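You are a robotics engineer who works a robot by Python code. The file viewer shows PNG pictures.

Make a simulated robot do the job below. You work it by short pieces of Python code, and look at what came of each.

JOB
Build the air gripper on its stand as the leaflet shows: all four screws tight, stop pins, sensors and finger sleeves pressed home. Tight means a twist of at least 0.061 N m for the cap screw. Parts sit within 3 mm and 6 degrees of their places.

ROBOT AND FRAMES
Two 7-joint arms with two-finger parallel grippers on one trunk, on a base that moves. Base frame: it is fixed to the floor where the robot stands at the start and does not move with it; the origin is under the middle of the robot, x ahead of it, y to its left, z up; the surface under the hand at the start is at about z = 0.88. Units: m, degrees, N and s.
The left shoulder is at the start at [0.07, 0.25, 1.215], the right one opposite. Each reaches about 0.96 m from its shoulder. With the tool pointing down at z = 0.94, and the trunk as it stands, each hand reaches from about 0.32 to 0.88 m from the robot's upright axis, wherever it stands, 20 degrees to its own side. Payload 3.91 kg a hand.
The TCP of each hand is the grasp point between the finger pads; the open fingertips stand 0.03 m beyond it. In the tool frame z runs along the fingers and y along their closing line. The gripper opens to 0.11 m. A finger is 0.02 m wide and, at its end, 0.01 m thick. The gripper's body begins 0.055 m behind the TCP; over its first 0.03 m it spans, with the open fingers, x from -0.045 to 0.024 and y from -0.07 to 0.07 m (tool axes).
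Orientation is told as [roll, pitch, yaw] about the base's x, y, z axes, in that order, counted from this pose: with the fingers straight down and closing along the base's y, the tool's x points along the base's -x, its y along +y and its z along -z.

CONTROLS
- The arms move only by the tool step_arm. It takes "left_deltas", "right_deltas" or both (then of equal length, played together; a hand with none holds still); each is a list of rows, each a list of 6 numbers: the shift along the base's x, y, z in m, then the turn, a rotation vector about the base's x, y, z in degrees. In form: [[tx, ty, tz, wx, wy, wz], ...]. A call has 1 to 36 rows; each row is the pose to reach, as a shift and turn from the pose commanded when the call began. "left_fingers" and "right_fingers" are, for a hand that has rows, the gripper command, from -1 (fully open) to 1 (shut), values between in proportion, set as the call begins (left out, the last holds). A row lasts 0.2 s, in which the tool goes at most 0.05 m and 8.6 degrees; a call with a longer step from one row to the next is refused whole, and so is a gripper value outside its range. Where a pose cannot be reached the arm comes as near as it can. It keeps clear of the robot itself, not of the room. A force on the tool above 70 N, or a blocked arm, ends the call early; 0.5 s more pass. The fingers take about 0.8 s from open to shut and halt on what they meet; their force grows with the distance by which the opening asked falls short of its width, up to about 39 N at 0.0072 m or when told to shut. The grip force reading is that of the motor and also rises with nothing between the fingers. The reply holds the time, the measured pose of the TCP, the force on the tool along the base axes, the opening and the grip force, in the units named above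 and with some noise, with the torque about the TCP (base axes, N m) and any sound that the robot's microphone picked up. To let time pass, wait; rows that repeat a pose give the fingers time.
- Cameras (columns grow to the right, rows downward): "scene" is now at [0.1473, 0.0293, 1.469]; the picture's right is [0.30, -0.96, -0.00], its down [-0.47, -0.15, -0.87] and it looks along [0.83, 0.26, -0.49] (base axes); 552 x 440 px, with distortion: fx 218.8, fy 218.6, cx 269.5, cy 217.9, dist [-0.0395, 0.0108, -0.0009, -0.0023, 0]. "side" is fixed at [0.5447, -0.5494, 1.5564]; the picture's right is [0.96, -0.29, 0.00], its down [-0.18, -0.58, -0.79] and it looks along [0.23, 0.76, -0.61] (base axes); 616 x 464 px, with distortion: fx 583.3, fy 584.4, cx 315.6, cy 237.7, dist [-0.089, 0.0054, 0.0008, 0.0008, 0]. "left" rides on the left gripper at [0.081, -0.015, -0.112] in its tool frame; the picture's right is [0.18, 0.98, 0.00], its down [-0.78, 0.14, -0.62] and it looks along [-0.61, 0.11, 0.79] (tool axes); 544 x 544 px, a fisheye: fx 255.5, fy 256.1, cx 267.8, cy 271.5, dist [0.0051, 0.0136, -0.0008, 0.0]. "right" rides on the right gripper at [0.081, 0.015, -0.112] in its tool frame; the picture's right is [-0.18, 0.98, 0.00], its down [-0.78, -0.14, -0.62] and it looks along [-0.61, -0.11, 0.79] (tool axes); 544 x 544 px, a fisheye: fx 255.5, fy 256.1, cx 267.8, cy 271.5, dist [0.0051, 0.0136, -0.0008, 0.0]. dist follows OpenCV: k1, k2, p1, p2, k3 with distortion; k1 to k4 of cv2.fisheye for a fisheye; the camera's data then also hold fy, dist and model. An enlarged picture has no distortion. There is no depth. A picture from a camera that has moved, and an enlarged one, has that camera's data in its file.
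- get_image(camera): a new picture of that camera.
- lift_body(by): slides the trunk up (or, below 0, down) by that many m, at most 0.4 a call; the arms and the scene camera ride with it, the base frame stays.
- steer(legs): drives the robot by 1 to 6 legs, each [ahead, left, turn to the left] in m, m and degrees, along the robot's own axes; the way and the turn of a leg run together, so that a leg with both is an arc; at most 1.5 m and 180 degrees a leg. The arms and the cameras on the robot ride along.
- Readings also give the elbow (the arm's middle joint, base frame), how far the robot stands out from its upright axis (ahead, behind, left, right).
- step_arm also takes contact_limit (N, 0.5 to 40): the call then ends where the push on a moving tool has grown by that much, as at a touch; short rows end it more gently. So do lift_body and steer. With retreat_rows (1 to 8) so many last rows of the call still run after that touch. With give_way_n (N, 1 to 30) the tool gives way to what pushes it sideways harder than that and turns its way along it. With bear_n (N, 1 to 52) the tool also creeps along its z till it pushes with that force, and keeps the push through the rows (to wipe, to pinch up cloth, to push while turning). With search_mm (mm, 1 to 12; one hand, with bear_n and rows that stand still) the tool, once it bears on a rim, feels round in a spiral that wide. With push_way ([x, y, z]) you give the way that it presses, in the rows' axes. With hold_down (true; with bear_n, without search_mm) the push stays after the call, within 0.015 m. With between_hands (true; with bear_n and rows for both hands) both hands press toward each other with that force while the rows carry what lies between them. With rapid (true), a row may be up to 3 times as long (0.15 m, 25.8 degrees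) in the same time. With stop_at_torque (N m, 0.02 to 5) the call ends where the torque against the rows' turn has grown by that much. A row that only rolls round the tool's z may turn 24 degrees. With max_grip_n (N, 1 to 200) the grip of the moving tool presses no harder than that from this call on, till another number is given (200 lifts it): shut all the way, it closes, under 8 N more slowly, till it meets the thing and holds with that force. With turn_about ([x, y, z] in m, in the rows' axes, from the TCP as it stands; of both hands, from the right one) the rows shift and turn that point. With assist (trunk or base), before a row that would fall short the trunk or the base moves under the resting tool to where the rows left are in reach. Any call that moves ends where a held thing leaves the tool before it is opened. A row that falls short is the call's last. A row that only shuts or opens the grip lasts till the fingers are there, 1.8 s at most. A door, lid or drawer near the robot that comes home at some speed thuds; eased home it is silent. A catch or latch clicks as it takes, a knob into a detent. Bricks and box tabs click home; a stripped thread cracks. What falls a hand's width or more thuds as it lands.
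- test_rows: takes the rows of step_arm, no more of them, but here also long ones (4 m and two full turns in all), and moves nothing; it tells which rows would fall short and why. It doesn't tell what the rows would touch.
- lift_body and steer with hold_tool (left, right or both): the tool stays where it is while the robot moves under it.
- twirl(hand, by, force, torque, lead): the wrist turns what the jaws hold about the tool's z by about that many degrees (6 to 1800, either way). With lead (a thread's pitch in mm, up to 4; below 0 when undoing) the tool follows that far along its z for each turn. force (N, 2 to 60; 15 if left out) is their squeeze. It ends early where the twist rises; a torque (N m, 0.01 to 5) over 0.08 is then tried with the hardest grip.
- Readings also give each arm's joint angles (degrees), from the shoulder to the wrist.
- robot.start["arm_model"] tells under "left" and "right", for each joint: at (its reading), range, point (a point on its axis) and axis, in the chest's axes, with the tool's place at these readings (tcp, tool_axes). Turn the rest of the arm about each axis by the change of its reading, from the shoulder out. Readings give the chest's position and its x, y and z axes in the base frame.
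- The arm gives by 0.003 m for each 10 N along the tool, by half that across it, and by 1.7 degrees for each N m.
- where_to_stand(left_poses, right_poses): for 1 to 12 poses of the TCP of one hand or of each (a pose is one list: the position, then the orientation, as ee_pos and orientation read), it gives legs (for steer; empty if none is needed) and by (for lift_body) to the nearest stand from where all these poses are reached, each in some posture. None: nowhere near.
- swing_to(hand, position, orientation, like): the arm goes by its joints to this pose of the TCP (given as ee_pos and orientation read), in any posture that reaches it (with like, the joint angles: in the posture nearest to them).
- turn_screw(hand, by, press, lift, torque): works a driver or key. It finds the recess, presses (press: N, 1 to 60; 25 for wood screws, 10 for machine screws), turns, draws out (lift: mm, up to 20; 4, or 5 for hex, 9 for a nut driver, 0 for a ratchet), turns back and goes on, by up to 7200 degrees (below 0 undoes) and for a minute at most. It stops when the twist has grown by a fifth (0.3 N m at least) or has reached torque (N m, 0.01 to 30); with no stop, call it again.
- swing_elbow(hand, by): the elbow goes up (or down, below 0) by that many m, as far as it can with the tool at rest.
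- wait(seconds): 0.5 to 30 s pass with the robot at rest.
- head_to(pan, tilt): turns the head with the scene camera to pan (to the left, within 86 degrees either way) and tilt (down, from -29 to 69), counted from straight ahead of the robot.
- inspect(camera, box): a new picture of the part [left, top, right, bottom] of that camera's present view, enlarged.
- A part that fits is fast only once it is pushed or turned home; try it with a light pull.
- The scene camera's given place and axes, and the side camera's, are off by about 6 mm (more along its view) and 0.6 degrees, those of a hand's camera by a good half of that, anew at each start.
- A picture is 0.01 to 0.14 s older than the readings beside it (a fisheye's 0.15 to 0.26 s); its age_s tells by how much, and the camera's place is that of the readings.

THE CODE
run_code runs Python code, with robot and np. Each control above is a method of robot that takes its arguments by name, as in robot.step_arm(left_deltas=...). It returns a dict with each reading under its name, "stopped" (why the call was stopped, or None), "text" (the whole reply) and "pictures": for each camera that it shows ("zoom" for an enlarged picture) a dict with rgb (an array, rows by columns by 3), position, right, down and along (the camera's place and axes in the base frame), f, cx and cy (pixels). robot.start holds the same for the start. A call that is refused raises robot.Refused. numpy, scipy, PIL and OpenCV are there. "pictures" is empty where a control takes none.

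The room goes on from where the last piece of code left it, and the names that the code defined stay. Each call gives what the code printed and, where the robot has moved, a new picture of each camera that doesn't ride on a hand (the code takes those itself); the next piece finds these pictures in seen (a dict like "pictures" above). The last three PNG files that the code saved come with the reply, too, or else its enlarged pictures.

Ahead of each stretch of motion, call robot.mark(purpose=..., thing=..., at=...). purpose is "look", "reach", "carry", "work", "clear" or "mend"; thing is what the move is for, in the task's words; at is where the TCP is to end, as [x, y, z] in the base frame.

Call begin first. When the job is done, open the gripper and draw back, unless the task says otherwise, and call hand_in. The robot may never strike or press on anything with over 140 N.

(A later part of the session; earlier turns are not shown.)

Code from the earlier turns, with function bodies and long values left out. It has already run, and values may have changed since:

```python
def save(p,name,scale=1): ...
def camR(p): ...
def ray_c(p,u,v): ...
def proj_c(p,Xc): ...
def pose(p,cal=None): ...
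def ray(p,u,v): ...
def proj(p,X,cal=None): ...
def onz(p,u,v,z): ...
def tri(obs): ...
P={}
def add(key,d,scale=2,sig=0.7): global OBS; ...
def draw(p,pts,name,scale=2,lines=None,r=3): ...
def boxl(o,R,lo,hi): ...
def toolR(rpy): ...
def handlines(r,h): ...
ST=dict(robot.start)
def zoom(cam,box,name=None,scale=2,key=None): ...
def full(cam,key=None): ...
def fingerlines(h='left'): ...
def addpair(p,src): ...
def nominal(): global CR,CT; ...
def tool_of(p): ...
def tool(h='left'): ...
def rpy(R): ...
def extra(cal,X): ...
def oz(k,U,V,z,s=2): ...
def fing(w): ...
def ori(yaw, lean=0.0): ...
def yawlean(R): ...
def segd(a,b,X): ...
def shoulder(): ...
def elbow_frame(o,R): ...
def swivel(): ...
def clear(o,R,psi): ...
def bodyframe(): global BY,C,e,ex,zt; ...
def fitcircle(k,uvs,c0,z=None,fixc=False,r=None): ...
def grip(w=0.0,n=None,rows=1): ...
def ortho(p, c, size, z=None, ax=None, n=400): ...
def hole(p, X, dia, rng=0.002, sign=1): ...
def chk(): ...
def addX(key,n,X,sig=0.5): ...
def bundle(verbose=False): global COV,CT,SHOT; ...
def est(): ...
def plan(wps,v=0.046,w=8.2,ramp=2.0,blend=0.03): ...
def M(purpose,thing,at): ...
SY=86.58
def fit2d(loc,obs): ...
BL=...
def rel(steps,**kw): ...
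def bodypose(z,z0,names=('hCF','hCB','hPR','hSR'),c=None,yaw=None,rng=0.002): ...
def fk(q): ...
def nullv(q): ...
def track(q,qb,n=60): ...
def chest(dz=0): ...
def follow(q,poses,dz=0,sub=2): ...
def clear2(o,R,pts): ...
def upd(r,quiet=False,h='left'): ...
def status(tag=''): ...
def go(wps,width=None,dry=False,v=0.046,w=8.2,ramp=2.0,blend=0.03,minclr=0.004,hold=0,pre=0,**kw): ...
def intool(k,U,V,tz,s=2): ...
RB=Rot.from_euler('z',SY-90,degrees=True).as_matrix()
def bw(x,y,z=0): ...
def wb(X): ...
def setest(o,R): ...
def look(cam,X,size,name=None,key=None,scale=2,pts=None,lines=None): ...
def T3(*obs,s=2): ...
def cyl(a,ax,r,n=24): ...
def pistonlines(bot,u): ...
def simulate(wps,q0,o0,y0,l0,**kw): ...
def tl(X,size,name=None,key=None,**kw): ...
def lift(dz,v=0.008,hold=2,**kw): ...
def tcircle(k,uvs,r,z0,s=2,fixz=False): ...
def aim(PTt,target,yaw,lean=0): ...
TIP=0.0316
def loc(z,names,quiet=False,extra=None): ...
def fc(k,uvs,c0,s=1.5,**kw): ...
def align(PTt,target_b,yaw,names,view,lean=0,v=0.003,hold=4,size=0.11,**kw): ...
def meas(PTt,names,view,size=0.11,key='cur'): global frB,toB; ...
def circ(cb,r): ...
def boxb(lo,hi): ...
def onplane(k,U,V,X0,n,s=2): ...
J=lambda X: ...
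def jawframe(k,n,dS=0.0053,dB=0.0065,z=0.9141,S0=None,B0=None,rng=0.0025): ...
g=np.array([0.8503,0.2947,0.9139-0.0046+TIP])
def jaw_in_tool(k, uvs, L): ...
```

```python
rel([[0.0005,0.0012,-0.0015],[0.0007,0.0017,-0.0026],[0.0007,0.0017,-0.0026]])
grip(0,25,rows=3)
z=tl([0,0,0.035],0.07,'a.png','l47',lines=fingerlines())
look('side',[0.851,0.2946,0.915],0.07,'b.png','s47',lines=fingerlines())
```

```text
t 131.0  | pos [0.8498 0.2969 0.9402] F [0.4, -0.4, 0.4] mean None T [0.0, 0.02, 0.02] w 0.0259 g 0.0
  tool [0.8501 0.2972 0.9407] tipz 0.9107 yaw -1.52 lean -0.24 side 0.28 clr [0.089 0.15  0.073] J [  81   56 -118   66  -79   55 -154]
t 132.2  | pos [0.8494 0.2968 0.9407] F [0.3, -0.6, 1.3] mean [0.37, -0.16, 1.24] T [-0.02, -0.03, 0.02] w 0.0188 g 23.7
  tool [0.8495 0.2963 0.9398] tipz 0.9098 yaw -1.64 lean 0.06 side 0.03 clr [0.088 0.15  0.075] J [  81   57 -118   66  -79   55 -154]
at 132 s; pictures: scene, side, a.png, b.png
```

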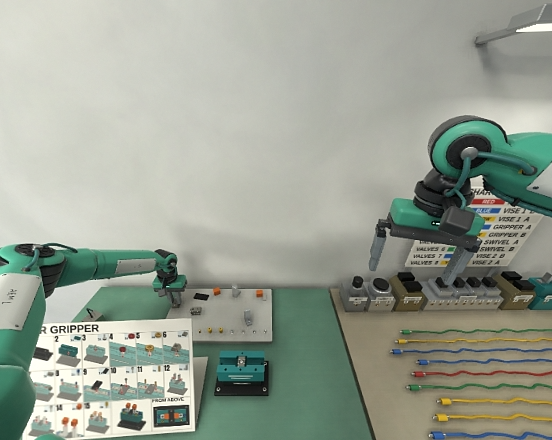

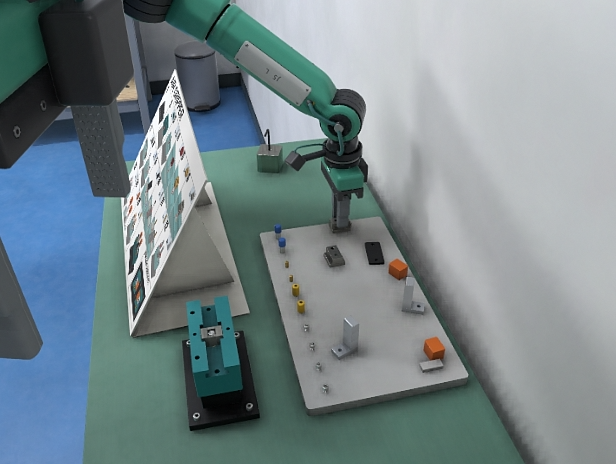

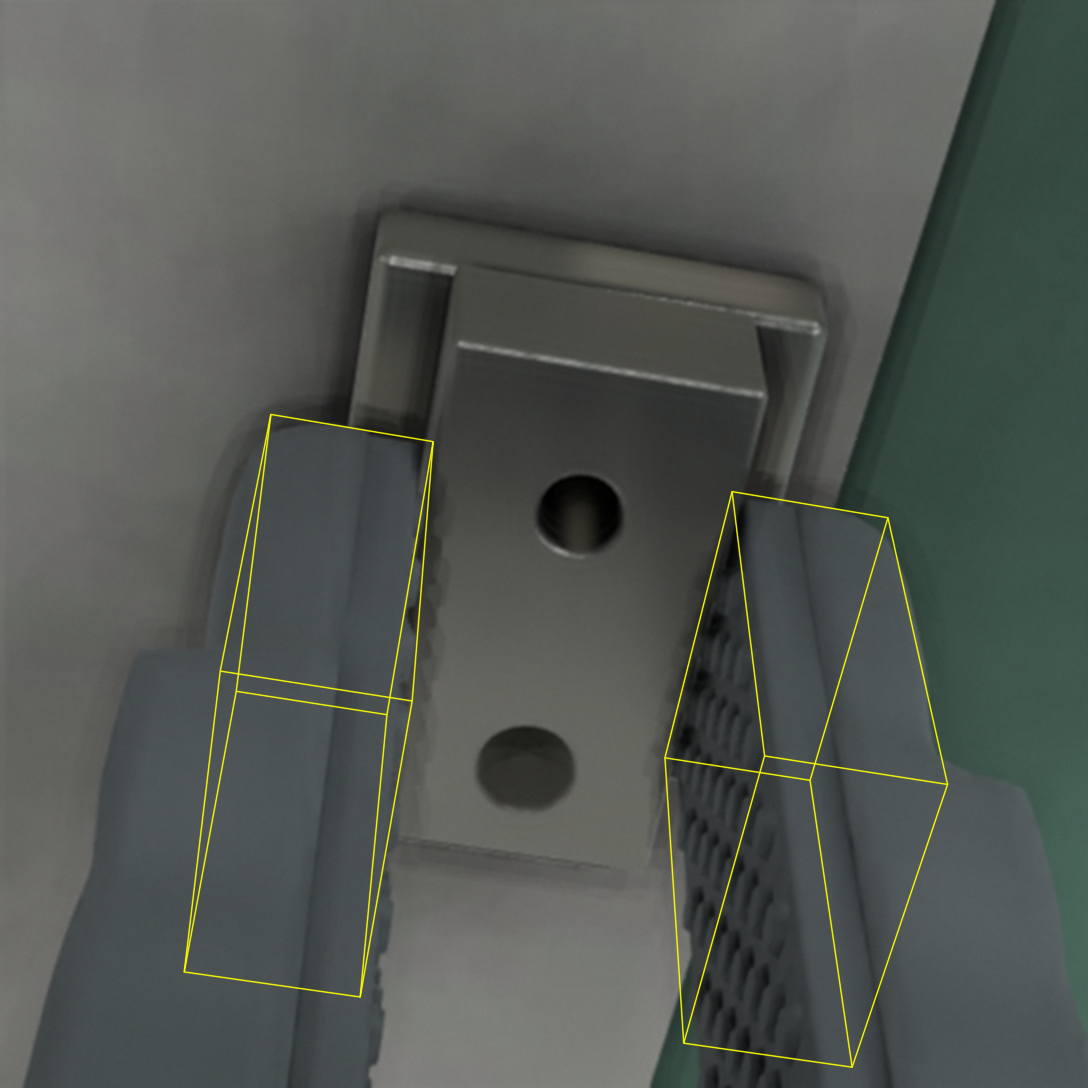

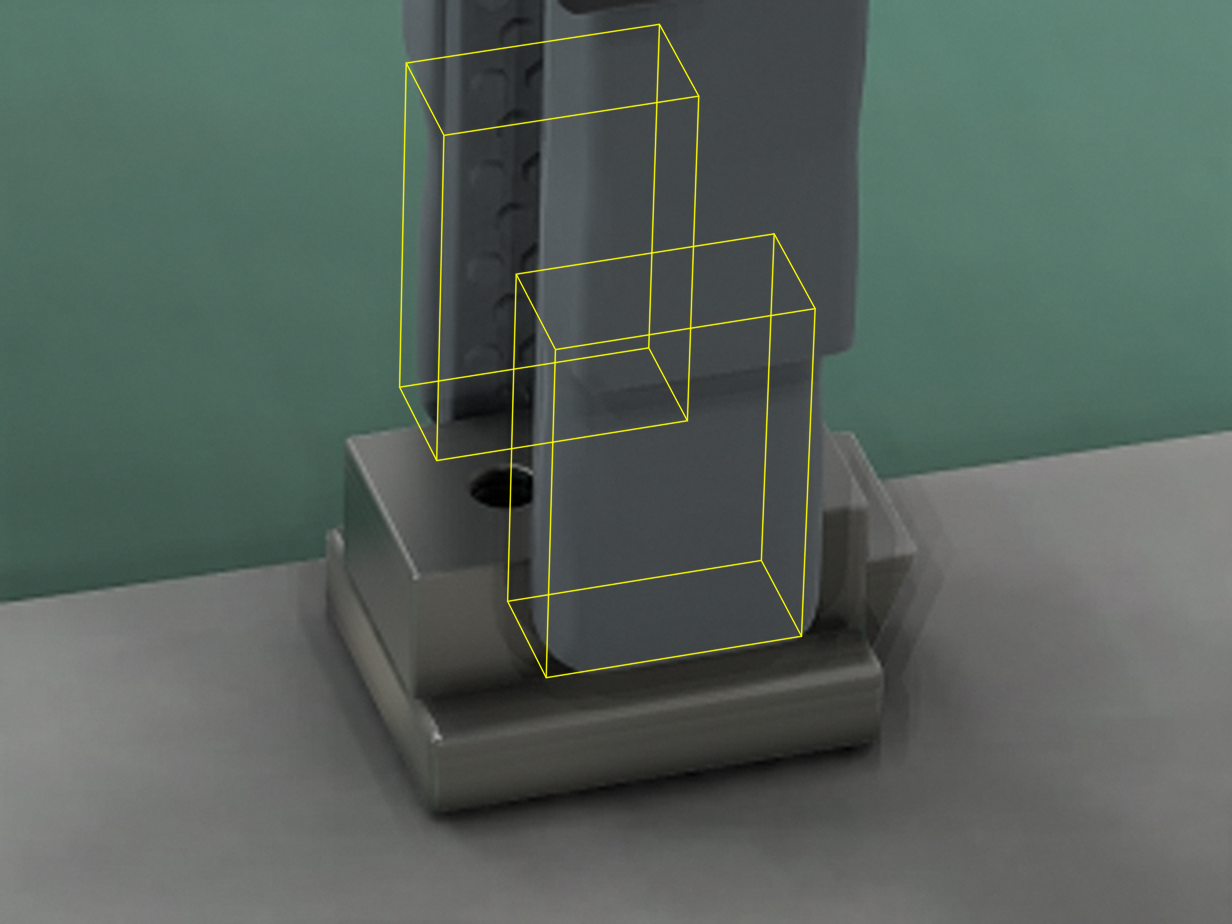

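```python
def holes_tool(k,tz,S0,B0,dS=0.0053,dB=0.0065,rng=0.002):
    # holes of a held part, on the plane tool z = tz; picture is re-posed into a frame in which the tool is level
    p=P[k]; o,R=tool_of(p); out=[]
    for X0,d in ((S0,dS),(B0,dB)):
        Xw=o+R@np.r_[X0[:2],tz]; a,da,s=hole(p,Xw,d,rng,sign=0)
        c,dd=ray(p,*proj(p,a)[0]); c=R.T@(c-o); dd=R.T@dd; out.append(c+dd*(tz-c[2])/dd[2])
    return out
def jaw_tool(k,S0,B0,sp=0.01884,tz=0.027):
    a,b=holes_tool(k,tz,S0,B0); cz=-0.112; s=sp/np.linalg.norm(a-b); tz2=cz+(tz-cz)*s
    a,b=holes_tool(k,tz2,a,b); print(k,'small',(a*1e3).round(2),'big',(b*1e3).round(2),'dir %.2f'%np.degrees(np.arctan2((a-b)[1],(a-b)[0]))); return a,b
Sa,Ba=jaw_tool('l47',np.array([0.008,0]),np.array([-0.011,0]))
o,R=tool()
M('carry','jaw',o+[0,0,0.03])
lift(0.03,v=0.006,hold=3)
z=tl([0,0,0.035],0.07,'a.png','l48',lines=fingerlines())
Sa,Ba=jaw_tool('l48',Sa,Ba)
look('side',tool()[0]-[0,0,0.035],0.07,'b.png','s48',lines=fingerlines())
```

```text
l47 small [ 8.44  0.03 26.71] big [-10.4    0.03  26.71] dir 0.02
t 134.5  | pos [0.8506 0.2979 0.9701] F [-0.4, 0.0, -0.3] mean [0.08, 0.11, -1.07] T [0.0, 0.03, 0.01] w 0.0188 g 23.8
  tool [0.8502 0.2979 0.969 ] tipz 0.9390 yaw -1.52 lean -0.01 side 0.20 clr [0.103 0.141 0.074] J [  84   59 -118   69  -80   58 -153]
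   miss mm [ 0.66  1.6  -0.85]
l48 small [ 8.38  0.02 26.84] big [-10.47   0.04  26.84] dir -0.04
at 135 s; pictures: scene, side, a.png, b.png
```

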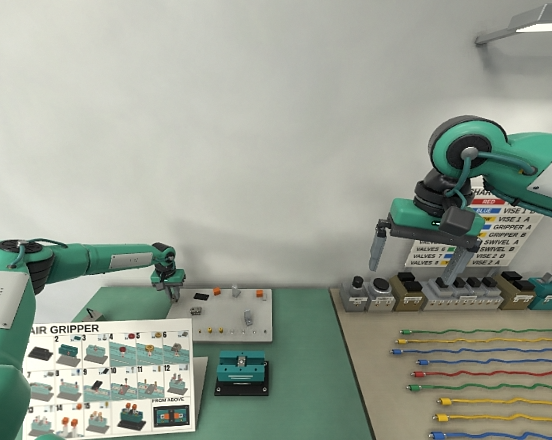

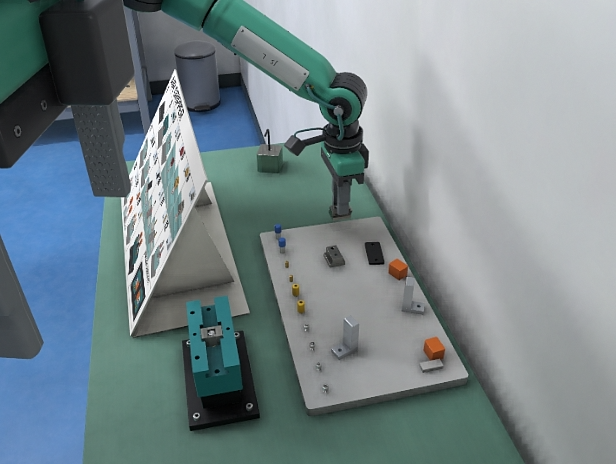

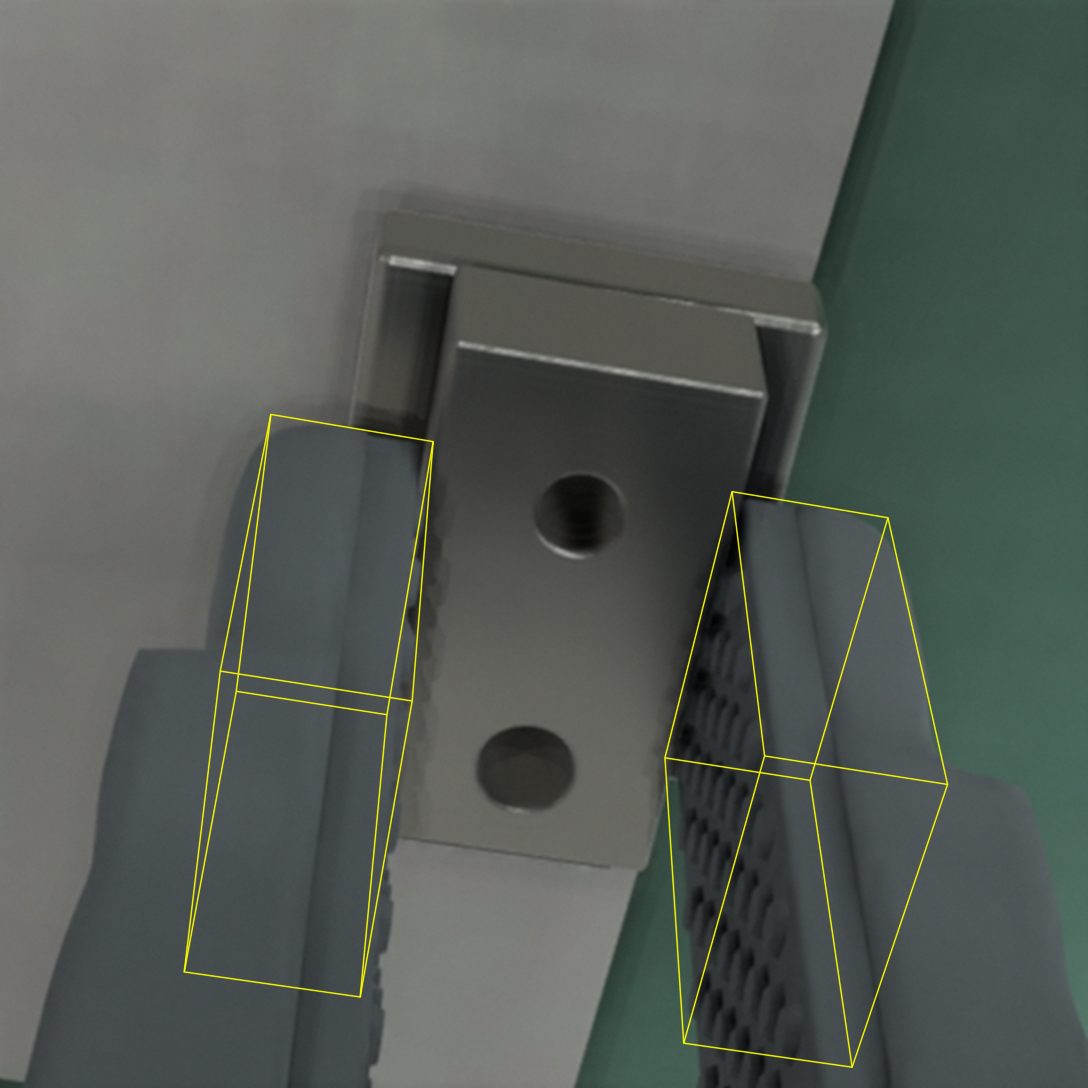

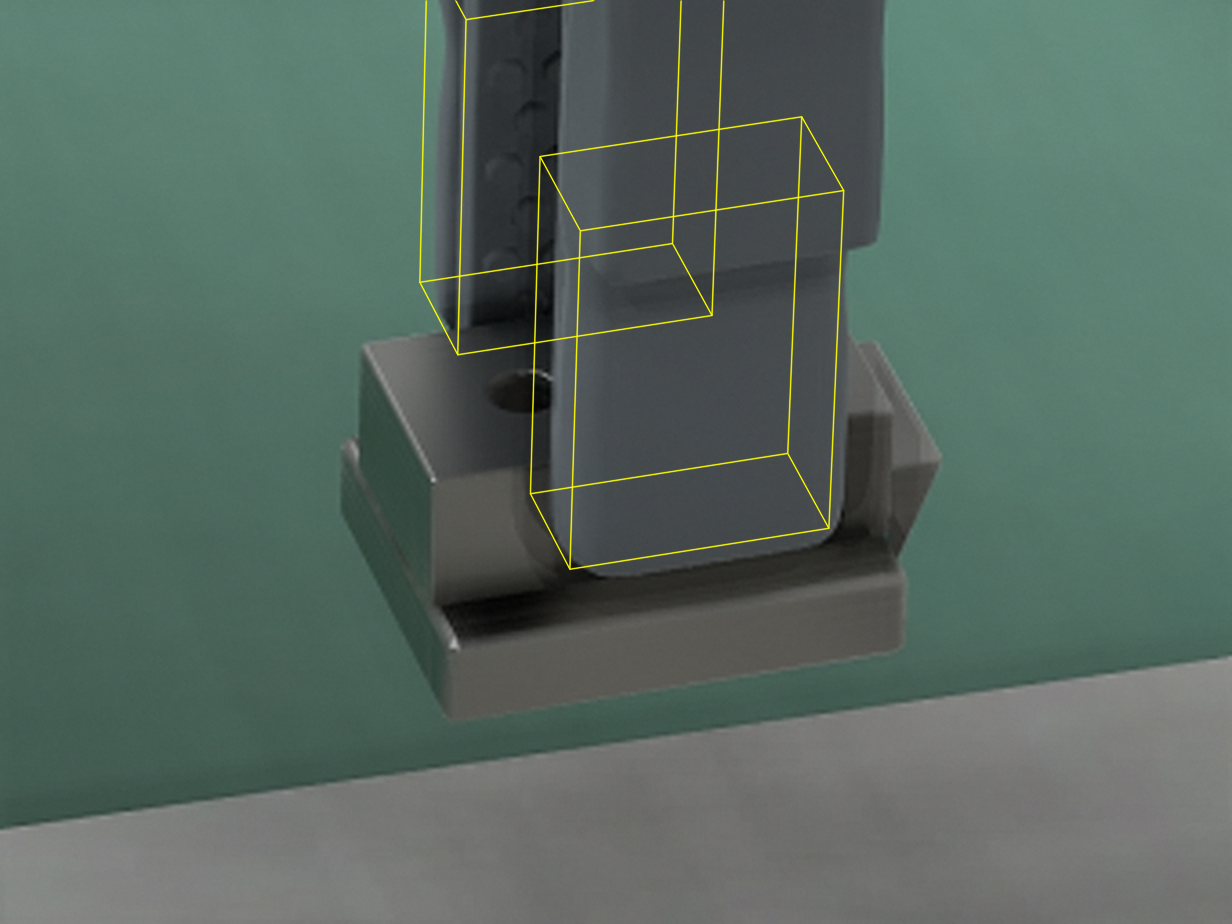

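```python
JT=np.array([-0.0172,0.0,0.0268])  # middle of the top edge of the jaw's inner face, tool frame
tg=aim(JT,bw(0,-75,5.2),SY)
M('carry','jaw',tg)
wps=[(np.array([0.79,0.16,1.018]),25,0),(np.array([0.66,-0.075,1.022]),78,0),(aim(JT,bw(8,-95,5.6),SY),SY,0),(tg,SY,0)]
go(wps,v=0.022,ramp=3,blend=[0.06,0.05,0.02],dry=True)
go(wps,v=0.022,ramp=3,blend=[0.06,0.05,0.02],hold=5)
z=tl([-0.015,0,0.035],0.12,'a.png','l49',pts={n:bw(*(BL[n]*1e3)) for n in BL})
look('side',bw(0,-70,-5),0.11,'b.png','s49')
```

```text
rows 28 min clr arm/hand/wall [0.096 0.087 0.075] reach 0.656 joint margin [78. 51. 27. 32. 61. 51. 20.]
every row is in reach
t 141.8  | pos [ 0.5629 -0.0781  1.0116] F [0.3, 0.0, -1.0] mean [0.13, -0.05, -0.93] T [0.01, 0.01, -0.02] w 0.0188 g 23.4
  tool [ 0.5645 -0.078   1.0105] tipz 0.9805 yaw 86.25 lean 0.30 side 0.06 clr [0.101 0.165 0.321] J [  89   30 -119  113 -104   63   13]
   miss mm [ 0.2  -0.26 -0.93]
at 142 s; pictures: scene, side, a.png, b.png
```

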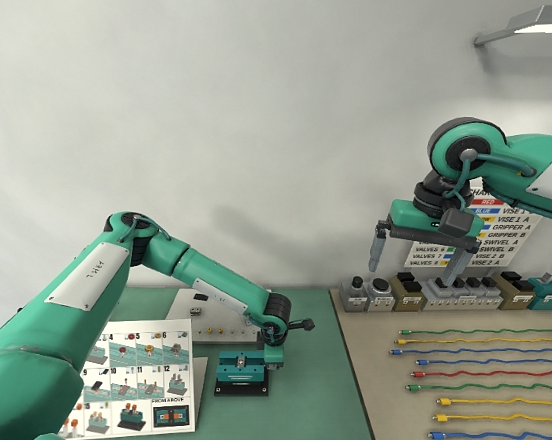

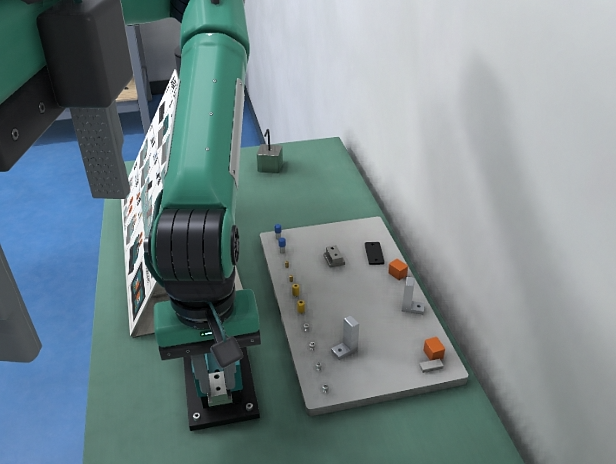

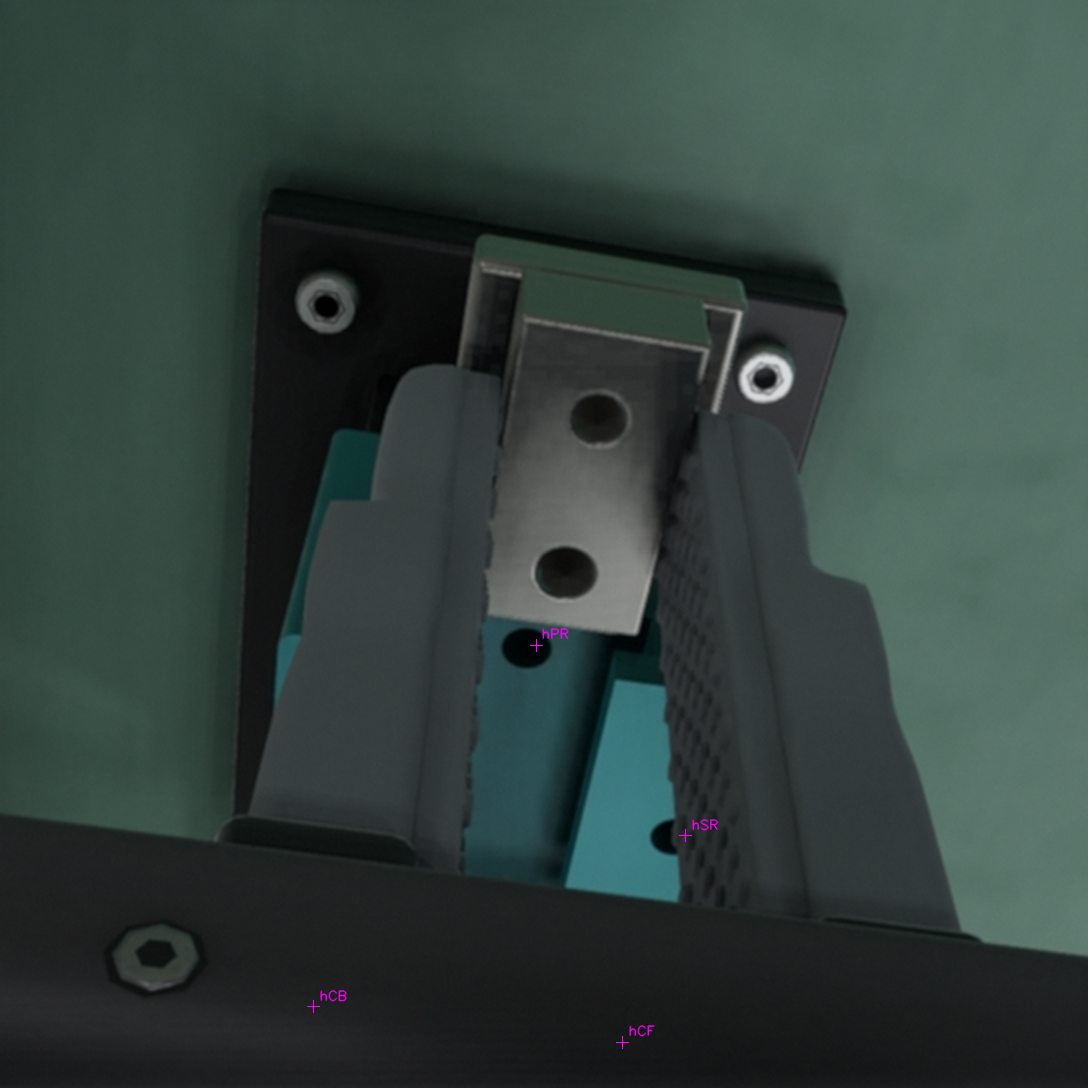

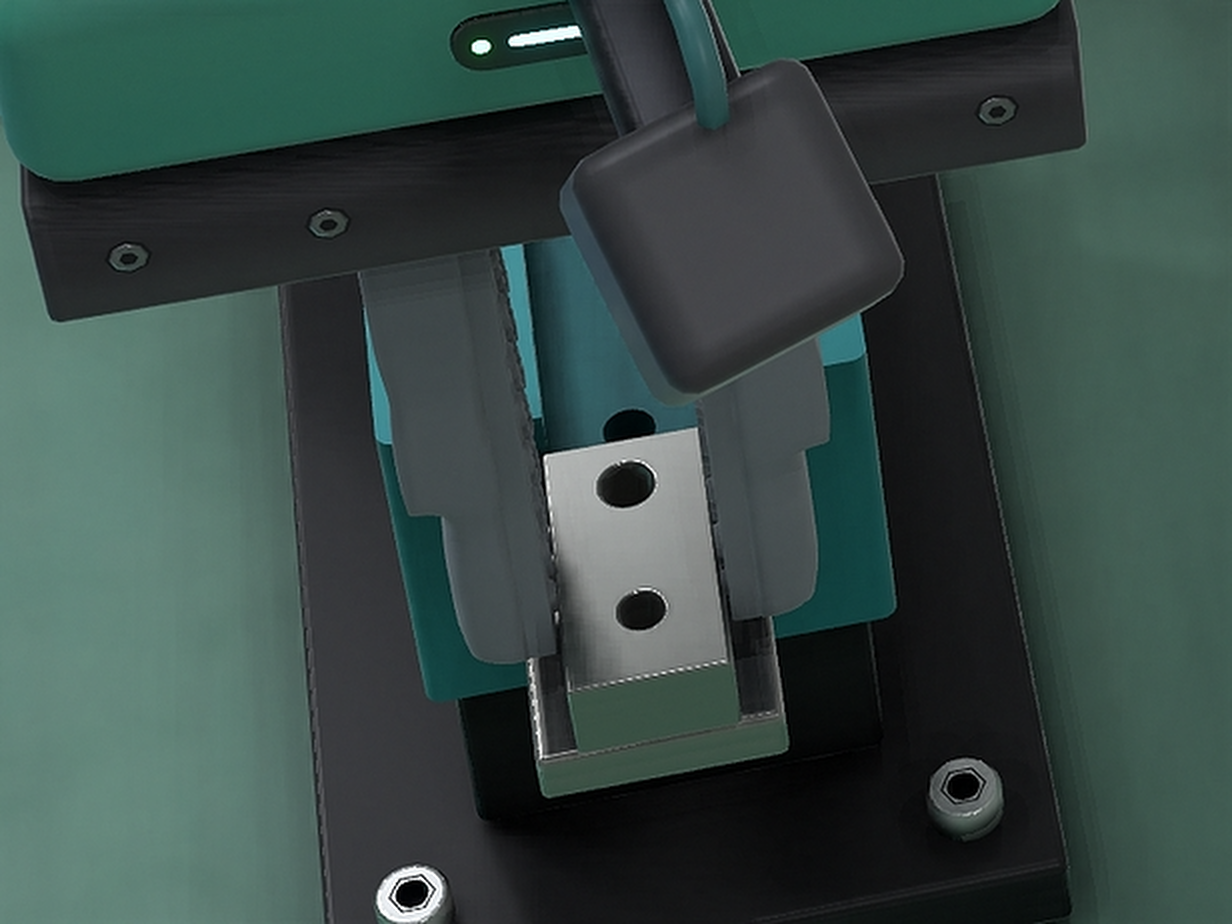

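```python
b=meas(JT,('hPR',),(0,-62,-5),size=0.08,key='l49')
Sa,Ba=jaw_tool('l49',Sa,Ba) if False else (Sa,Ba)
def jawlines(o,R,x_in=-0.0172,zt=0.0268,sgn=1,RJ=np.eye(3)):
    # jaw model in tool frame: inner face at x_in, runs to +x
    L=boxl(np.zeros(3),np.eye(3),[0,-.0095,0],[.0356,.0095,.0116])+boxl(np.zeros(3),np.eye(3),[0,-.0144,.0116],[.0356,.0144,.0186])
    return [((np.array(l)@RJ.T)+[x_in,0,zt])@R.T+o for l in L]
def bodylines():
    pr=[(-30,0),(-10,0),(-10,-6),(-15,-6),(-15,-14),(15,-14),(15,-6),(10,-6),(10,0),(30,0),(30,-50),(-30,-50),(-30,0)]
    L=[np.array([bw(x,y,z) for x,z in pr]) for y in (-65.8,65.8)]
    L+=[np.array([bw(x,-65.8,z),bw(x,65.8,z)]) for x,z in [(-30,0),(-10,0),(10,0),(30,0),(-30,-50)]]
    return [(l,(255,0,255)) for l in L]
o,R=est()
look('scene',bw(0,-72,-3),0.1,'b.png','c49',lines=jawlines(o,R)+bodylines())
look('side',bw(0,-72,-3),0.1,'c.png','s49',lines=jawlines(o,R)+bodylines())
z=look('right',bw(0,-72,-3),0.1,'a.png','r49',lines=jawlines(o,R)+bodylines())
```

```text
loc: n 1 seen off [1.14 0.44 0.3  0.03] res 0.00 | tips in body [ -0.98 -92.78  -0.84] yaw 86.22 lean 0.30
   PART at [ -0.86 -75.61   4.05]
at 142 s; pictures: b.png, c.png, a.png
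```

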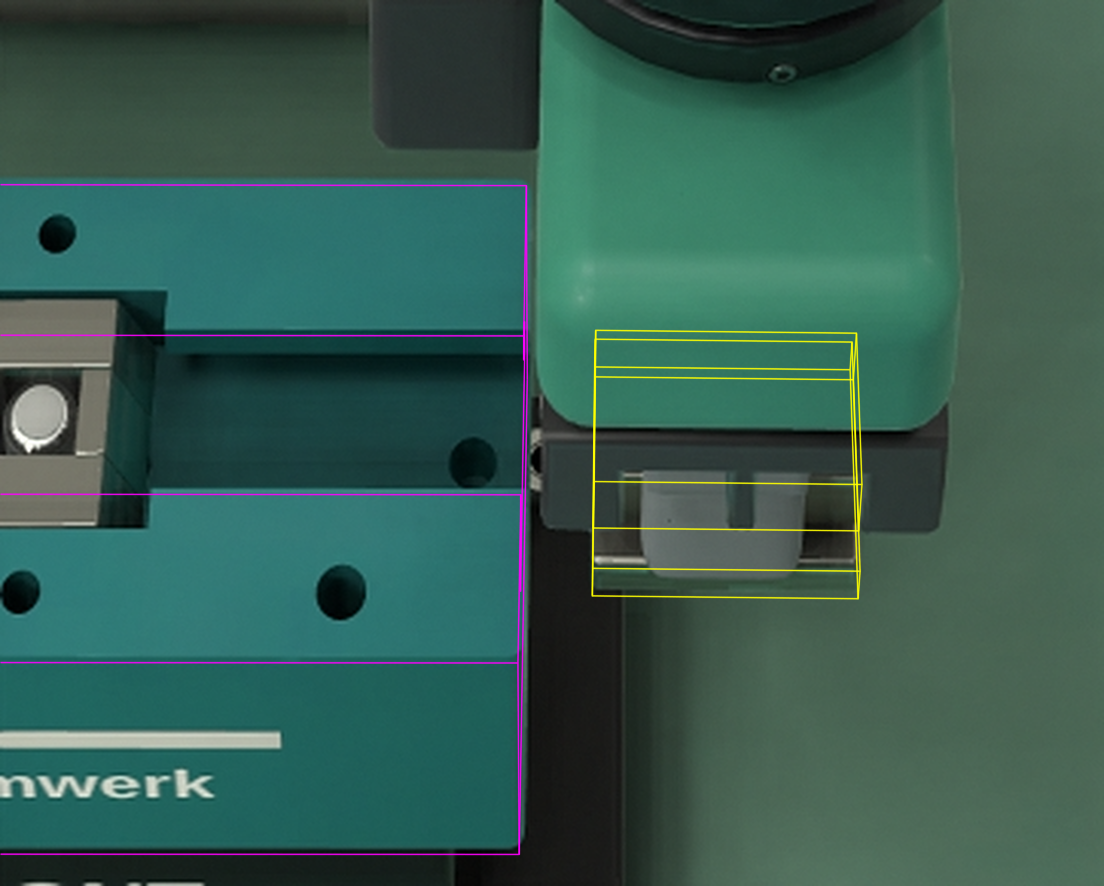

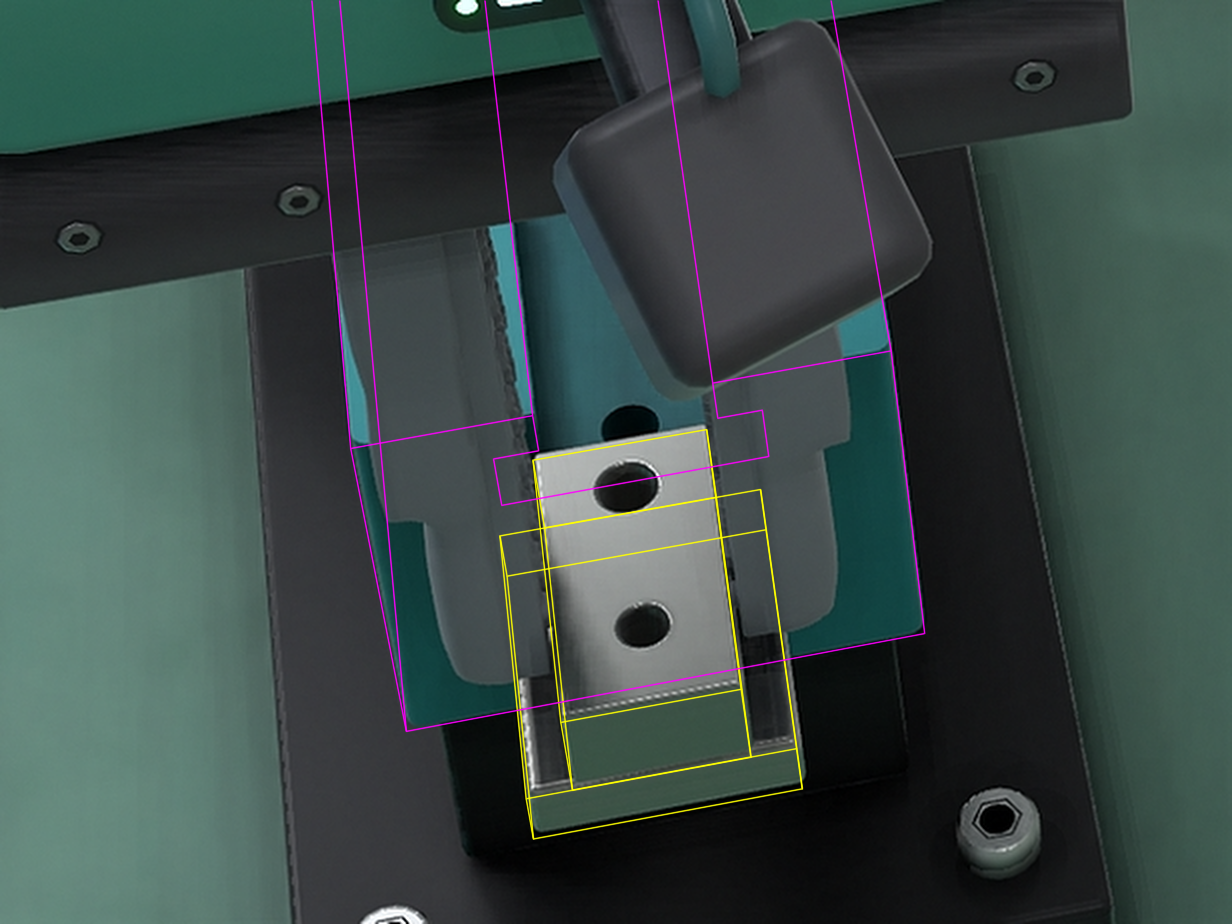

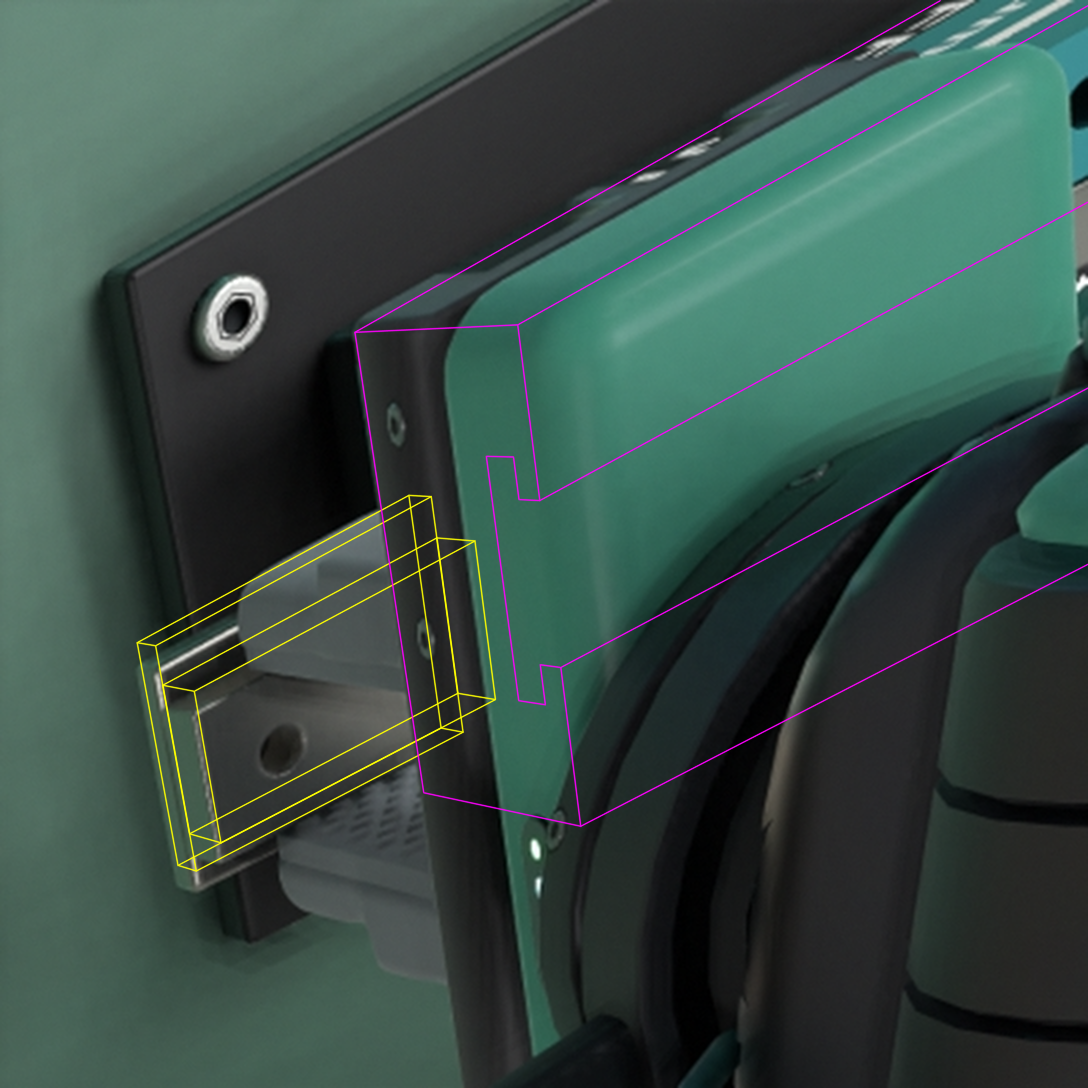

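```python
M('carry','jaw',aim(JT,bw(0,-68,5.1),SY))
go([(aim(JT,bw(0,-72.5,5.0),SY),SY,0),(aim(JT,bw(0,-68,5.1),SY),SY,0)],v=0.003,hold=4,contact_limit=4)
def jawcheck(sg=-1,names=('hPR',),yv=-62):
    z=tl([-0.012,0,0.035],0.08,None,'cur')
    return z
z=tl([-0.015,0,0.035],0.08,'a.png','l50',lines=bodylines())
look('scene',bw(0,-68,-3),0.1,'b.png','c50',lines=jawlines(*tool())+bodylines())
look('side',bw(0,-68,-3),0.1,'c.png','s50',lines=jawlines(*tool())+bodylines())
o,R=tool(); print(wb(o+R@JT))
```

```text
t 143.8  | pos [ 0.565  -0.0703  1.014 ] F [1.2, -0.5, -1.2] mean [-0.21, -0.03, -1.06] T [-0.04, 0.0, -0.02] w 0.0188 g 23.9
  tool [ 0.5662 -0.07    1.0118] tipz 0.9818 yaw 86.73 lean -0.16 side 0.18 clr [0.097 0.157 0.32 ] J [  89   31 -119  113 -104   63   13]
   miss mm [1.52 0.78 0.55]
[  1.3387 -67.2023   5.5973]
at 144 s; pictures: scene, side, a.png, b.png, c.png
```

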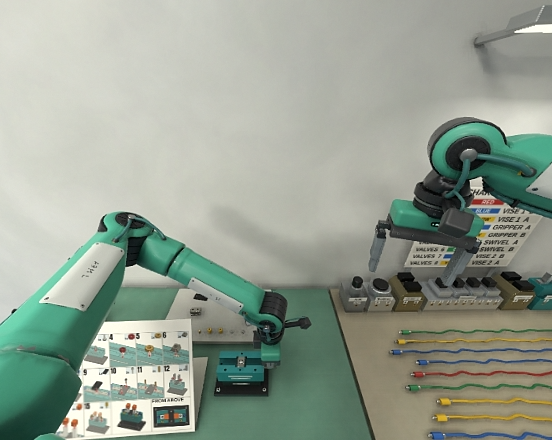

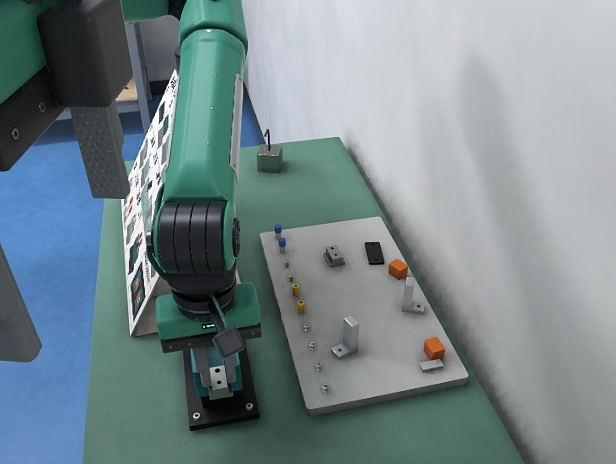

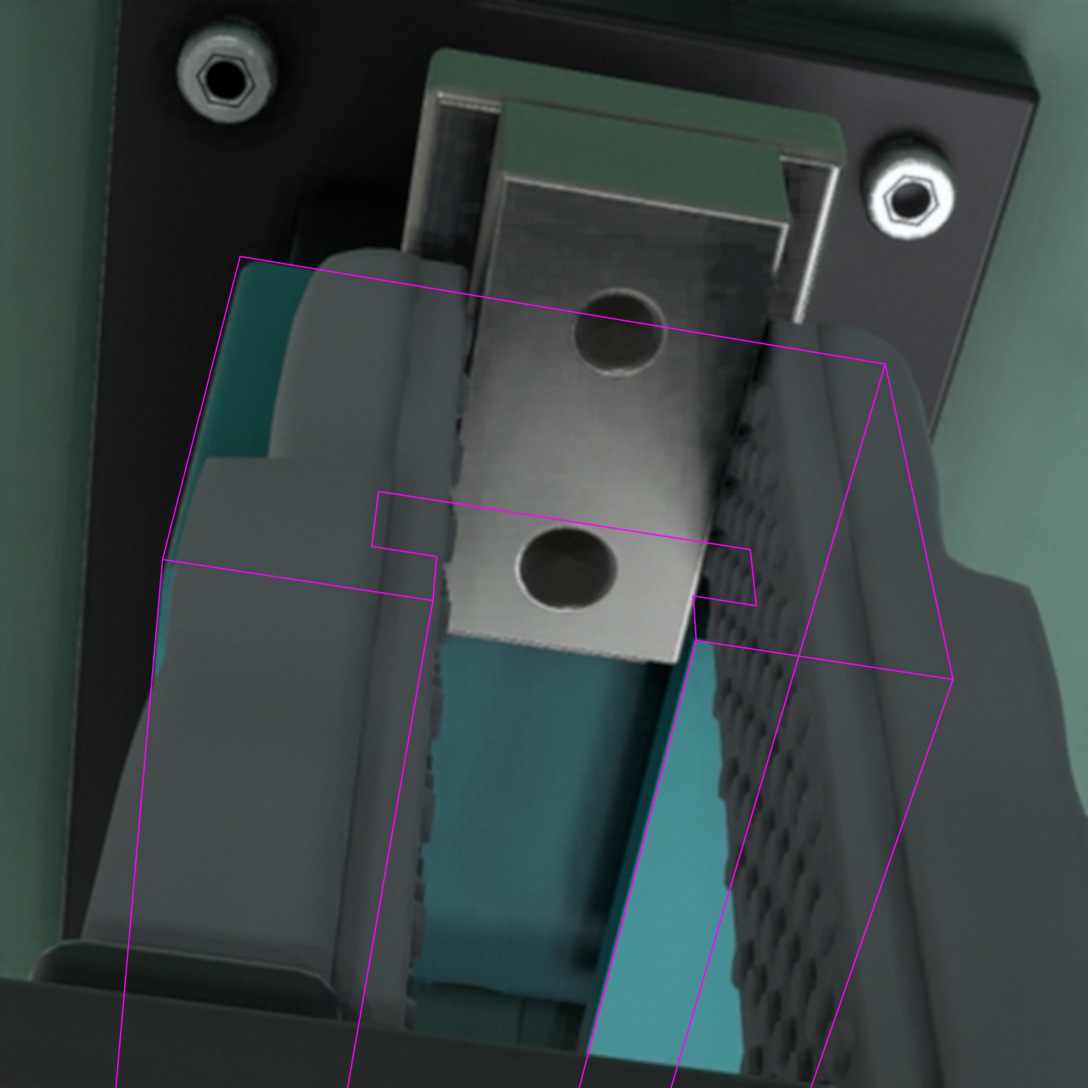

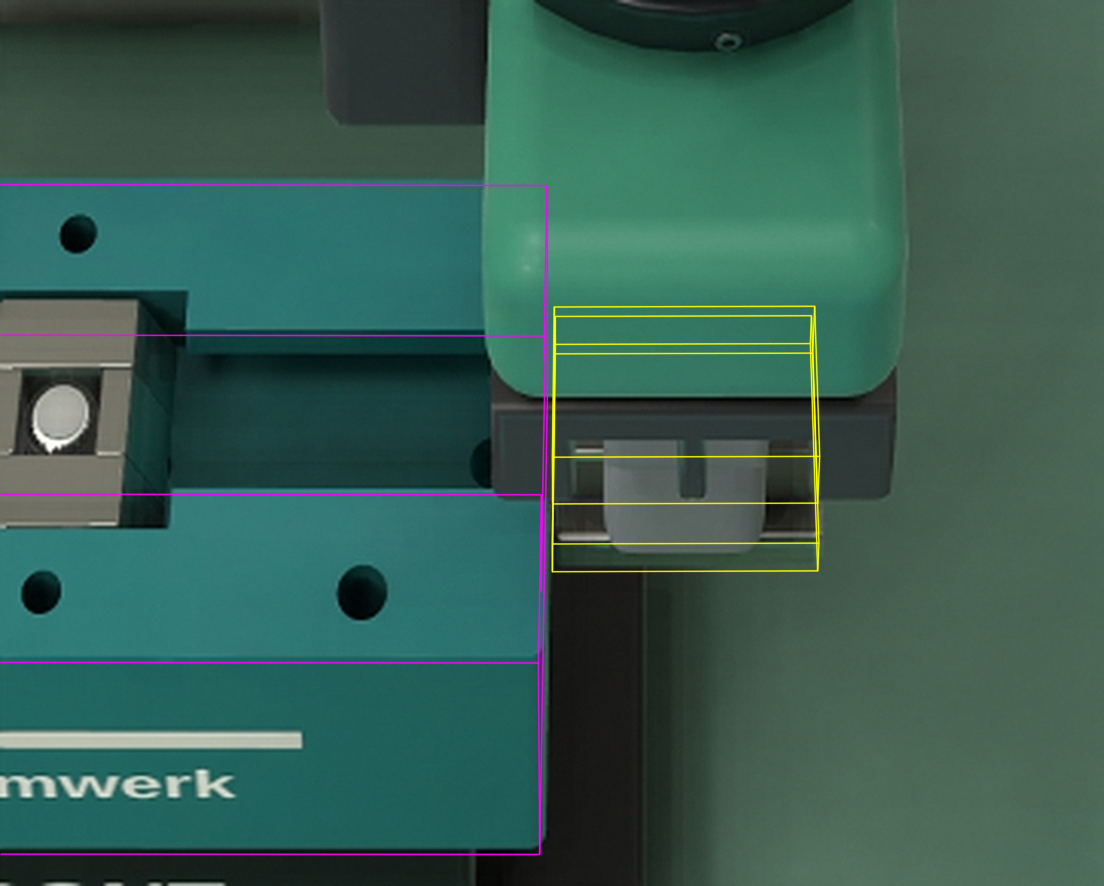

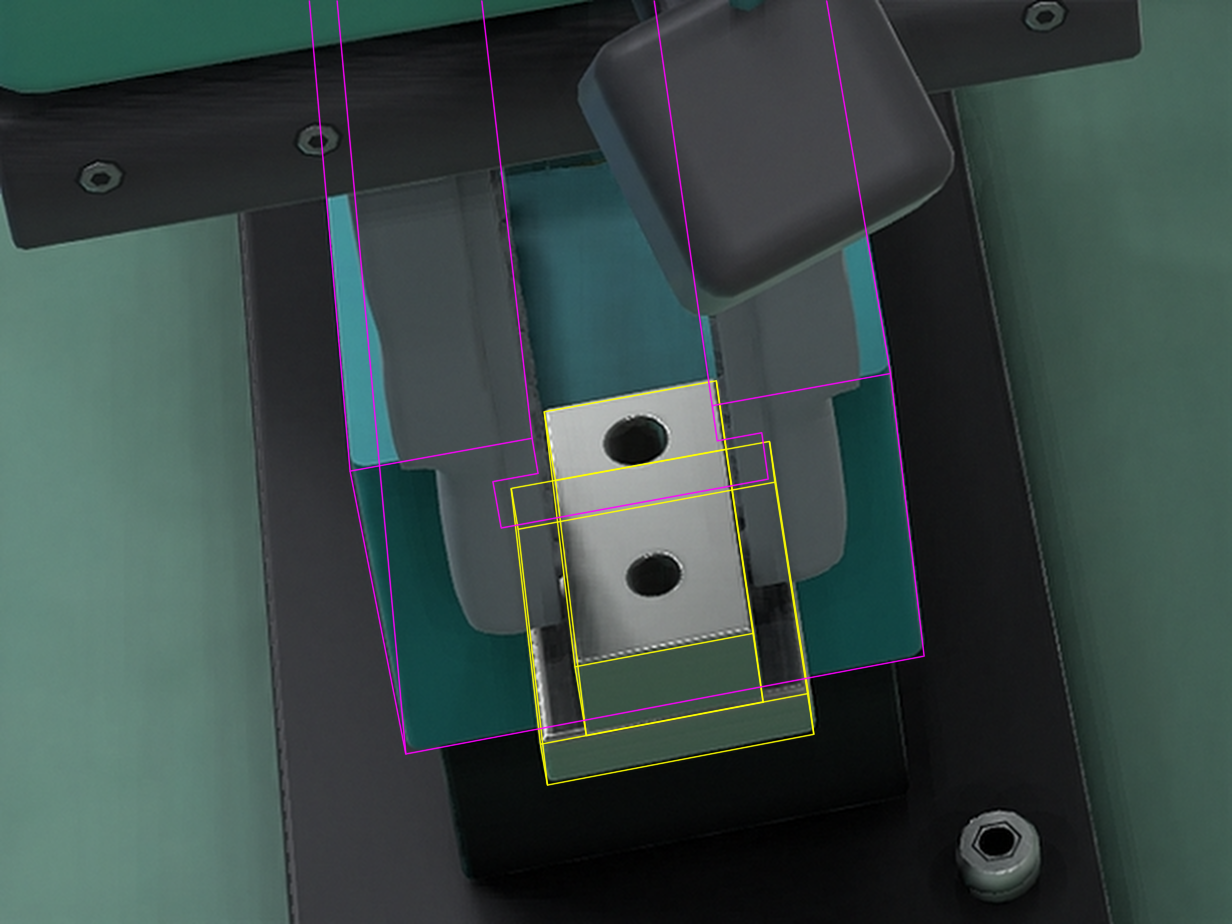

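```python
def brel(steps,**kw):
    return rel([list(RB@np.array(s[:3])*1e-3)+list(s[3:]) for s in steps],**kw)
M('work','jaw',aim(JT,bw(0,-52,5.1),SY))
r=brel([[-0.8,0,-0.3],[-1.3,0,-0.5],[-1.3,0.3,-0.5],[-1.3,1,-0.5],[-1.3,2,-0.5],[-1.3,3.5,-0.5],[-1.3,5,-0.5],[-1.3,7,-0.5],[-1.3,9.5,-0.5],[-1.3,12,-0.5],[-1.3,15,-0.5]],contact_limit=3)
o,R=tool(); print(wb(o+R@JT))
z=tl([-0.015,0,0.035],0.08,'a.png','l51',lines=bodylines()+jawlines(o,R))
z=look('side',bw(0,-68,-3),0.1,'c.png','s51',lines=jawlines(*tool())+bodylines())
```

```text
t 145.7 STOP stopped in row 7 (left hand): the force on the tool changed by as much as was asked; the commanded pose now li | pos [ 0.5651 -0.0701  1.0134] F [-0.1, -0.4, -1.4] mean None T [-0.01, 0.02, -0.02] w 0.0188 g 23.7
  tool [ 0.5654 -0.0693  1.0115] tipz 0.9815 yaw 86.80 lean -0.18 side 0.14 clr [0.097 0.156 0.321] J [  89   31 -119  114 -104   63   13]
[  0.4716 -66.6251   5.2486]
at 146 s; pictures: scene, side, a.png, c.png
```

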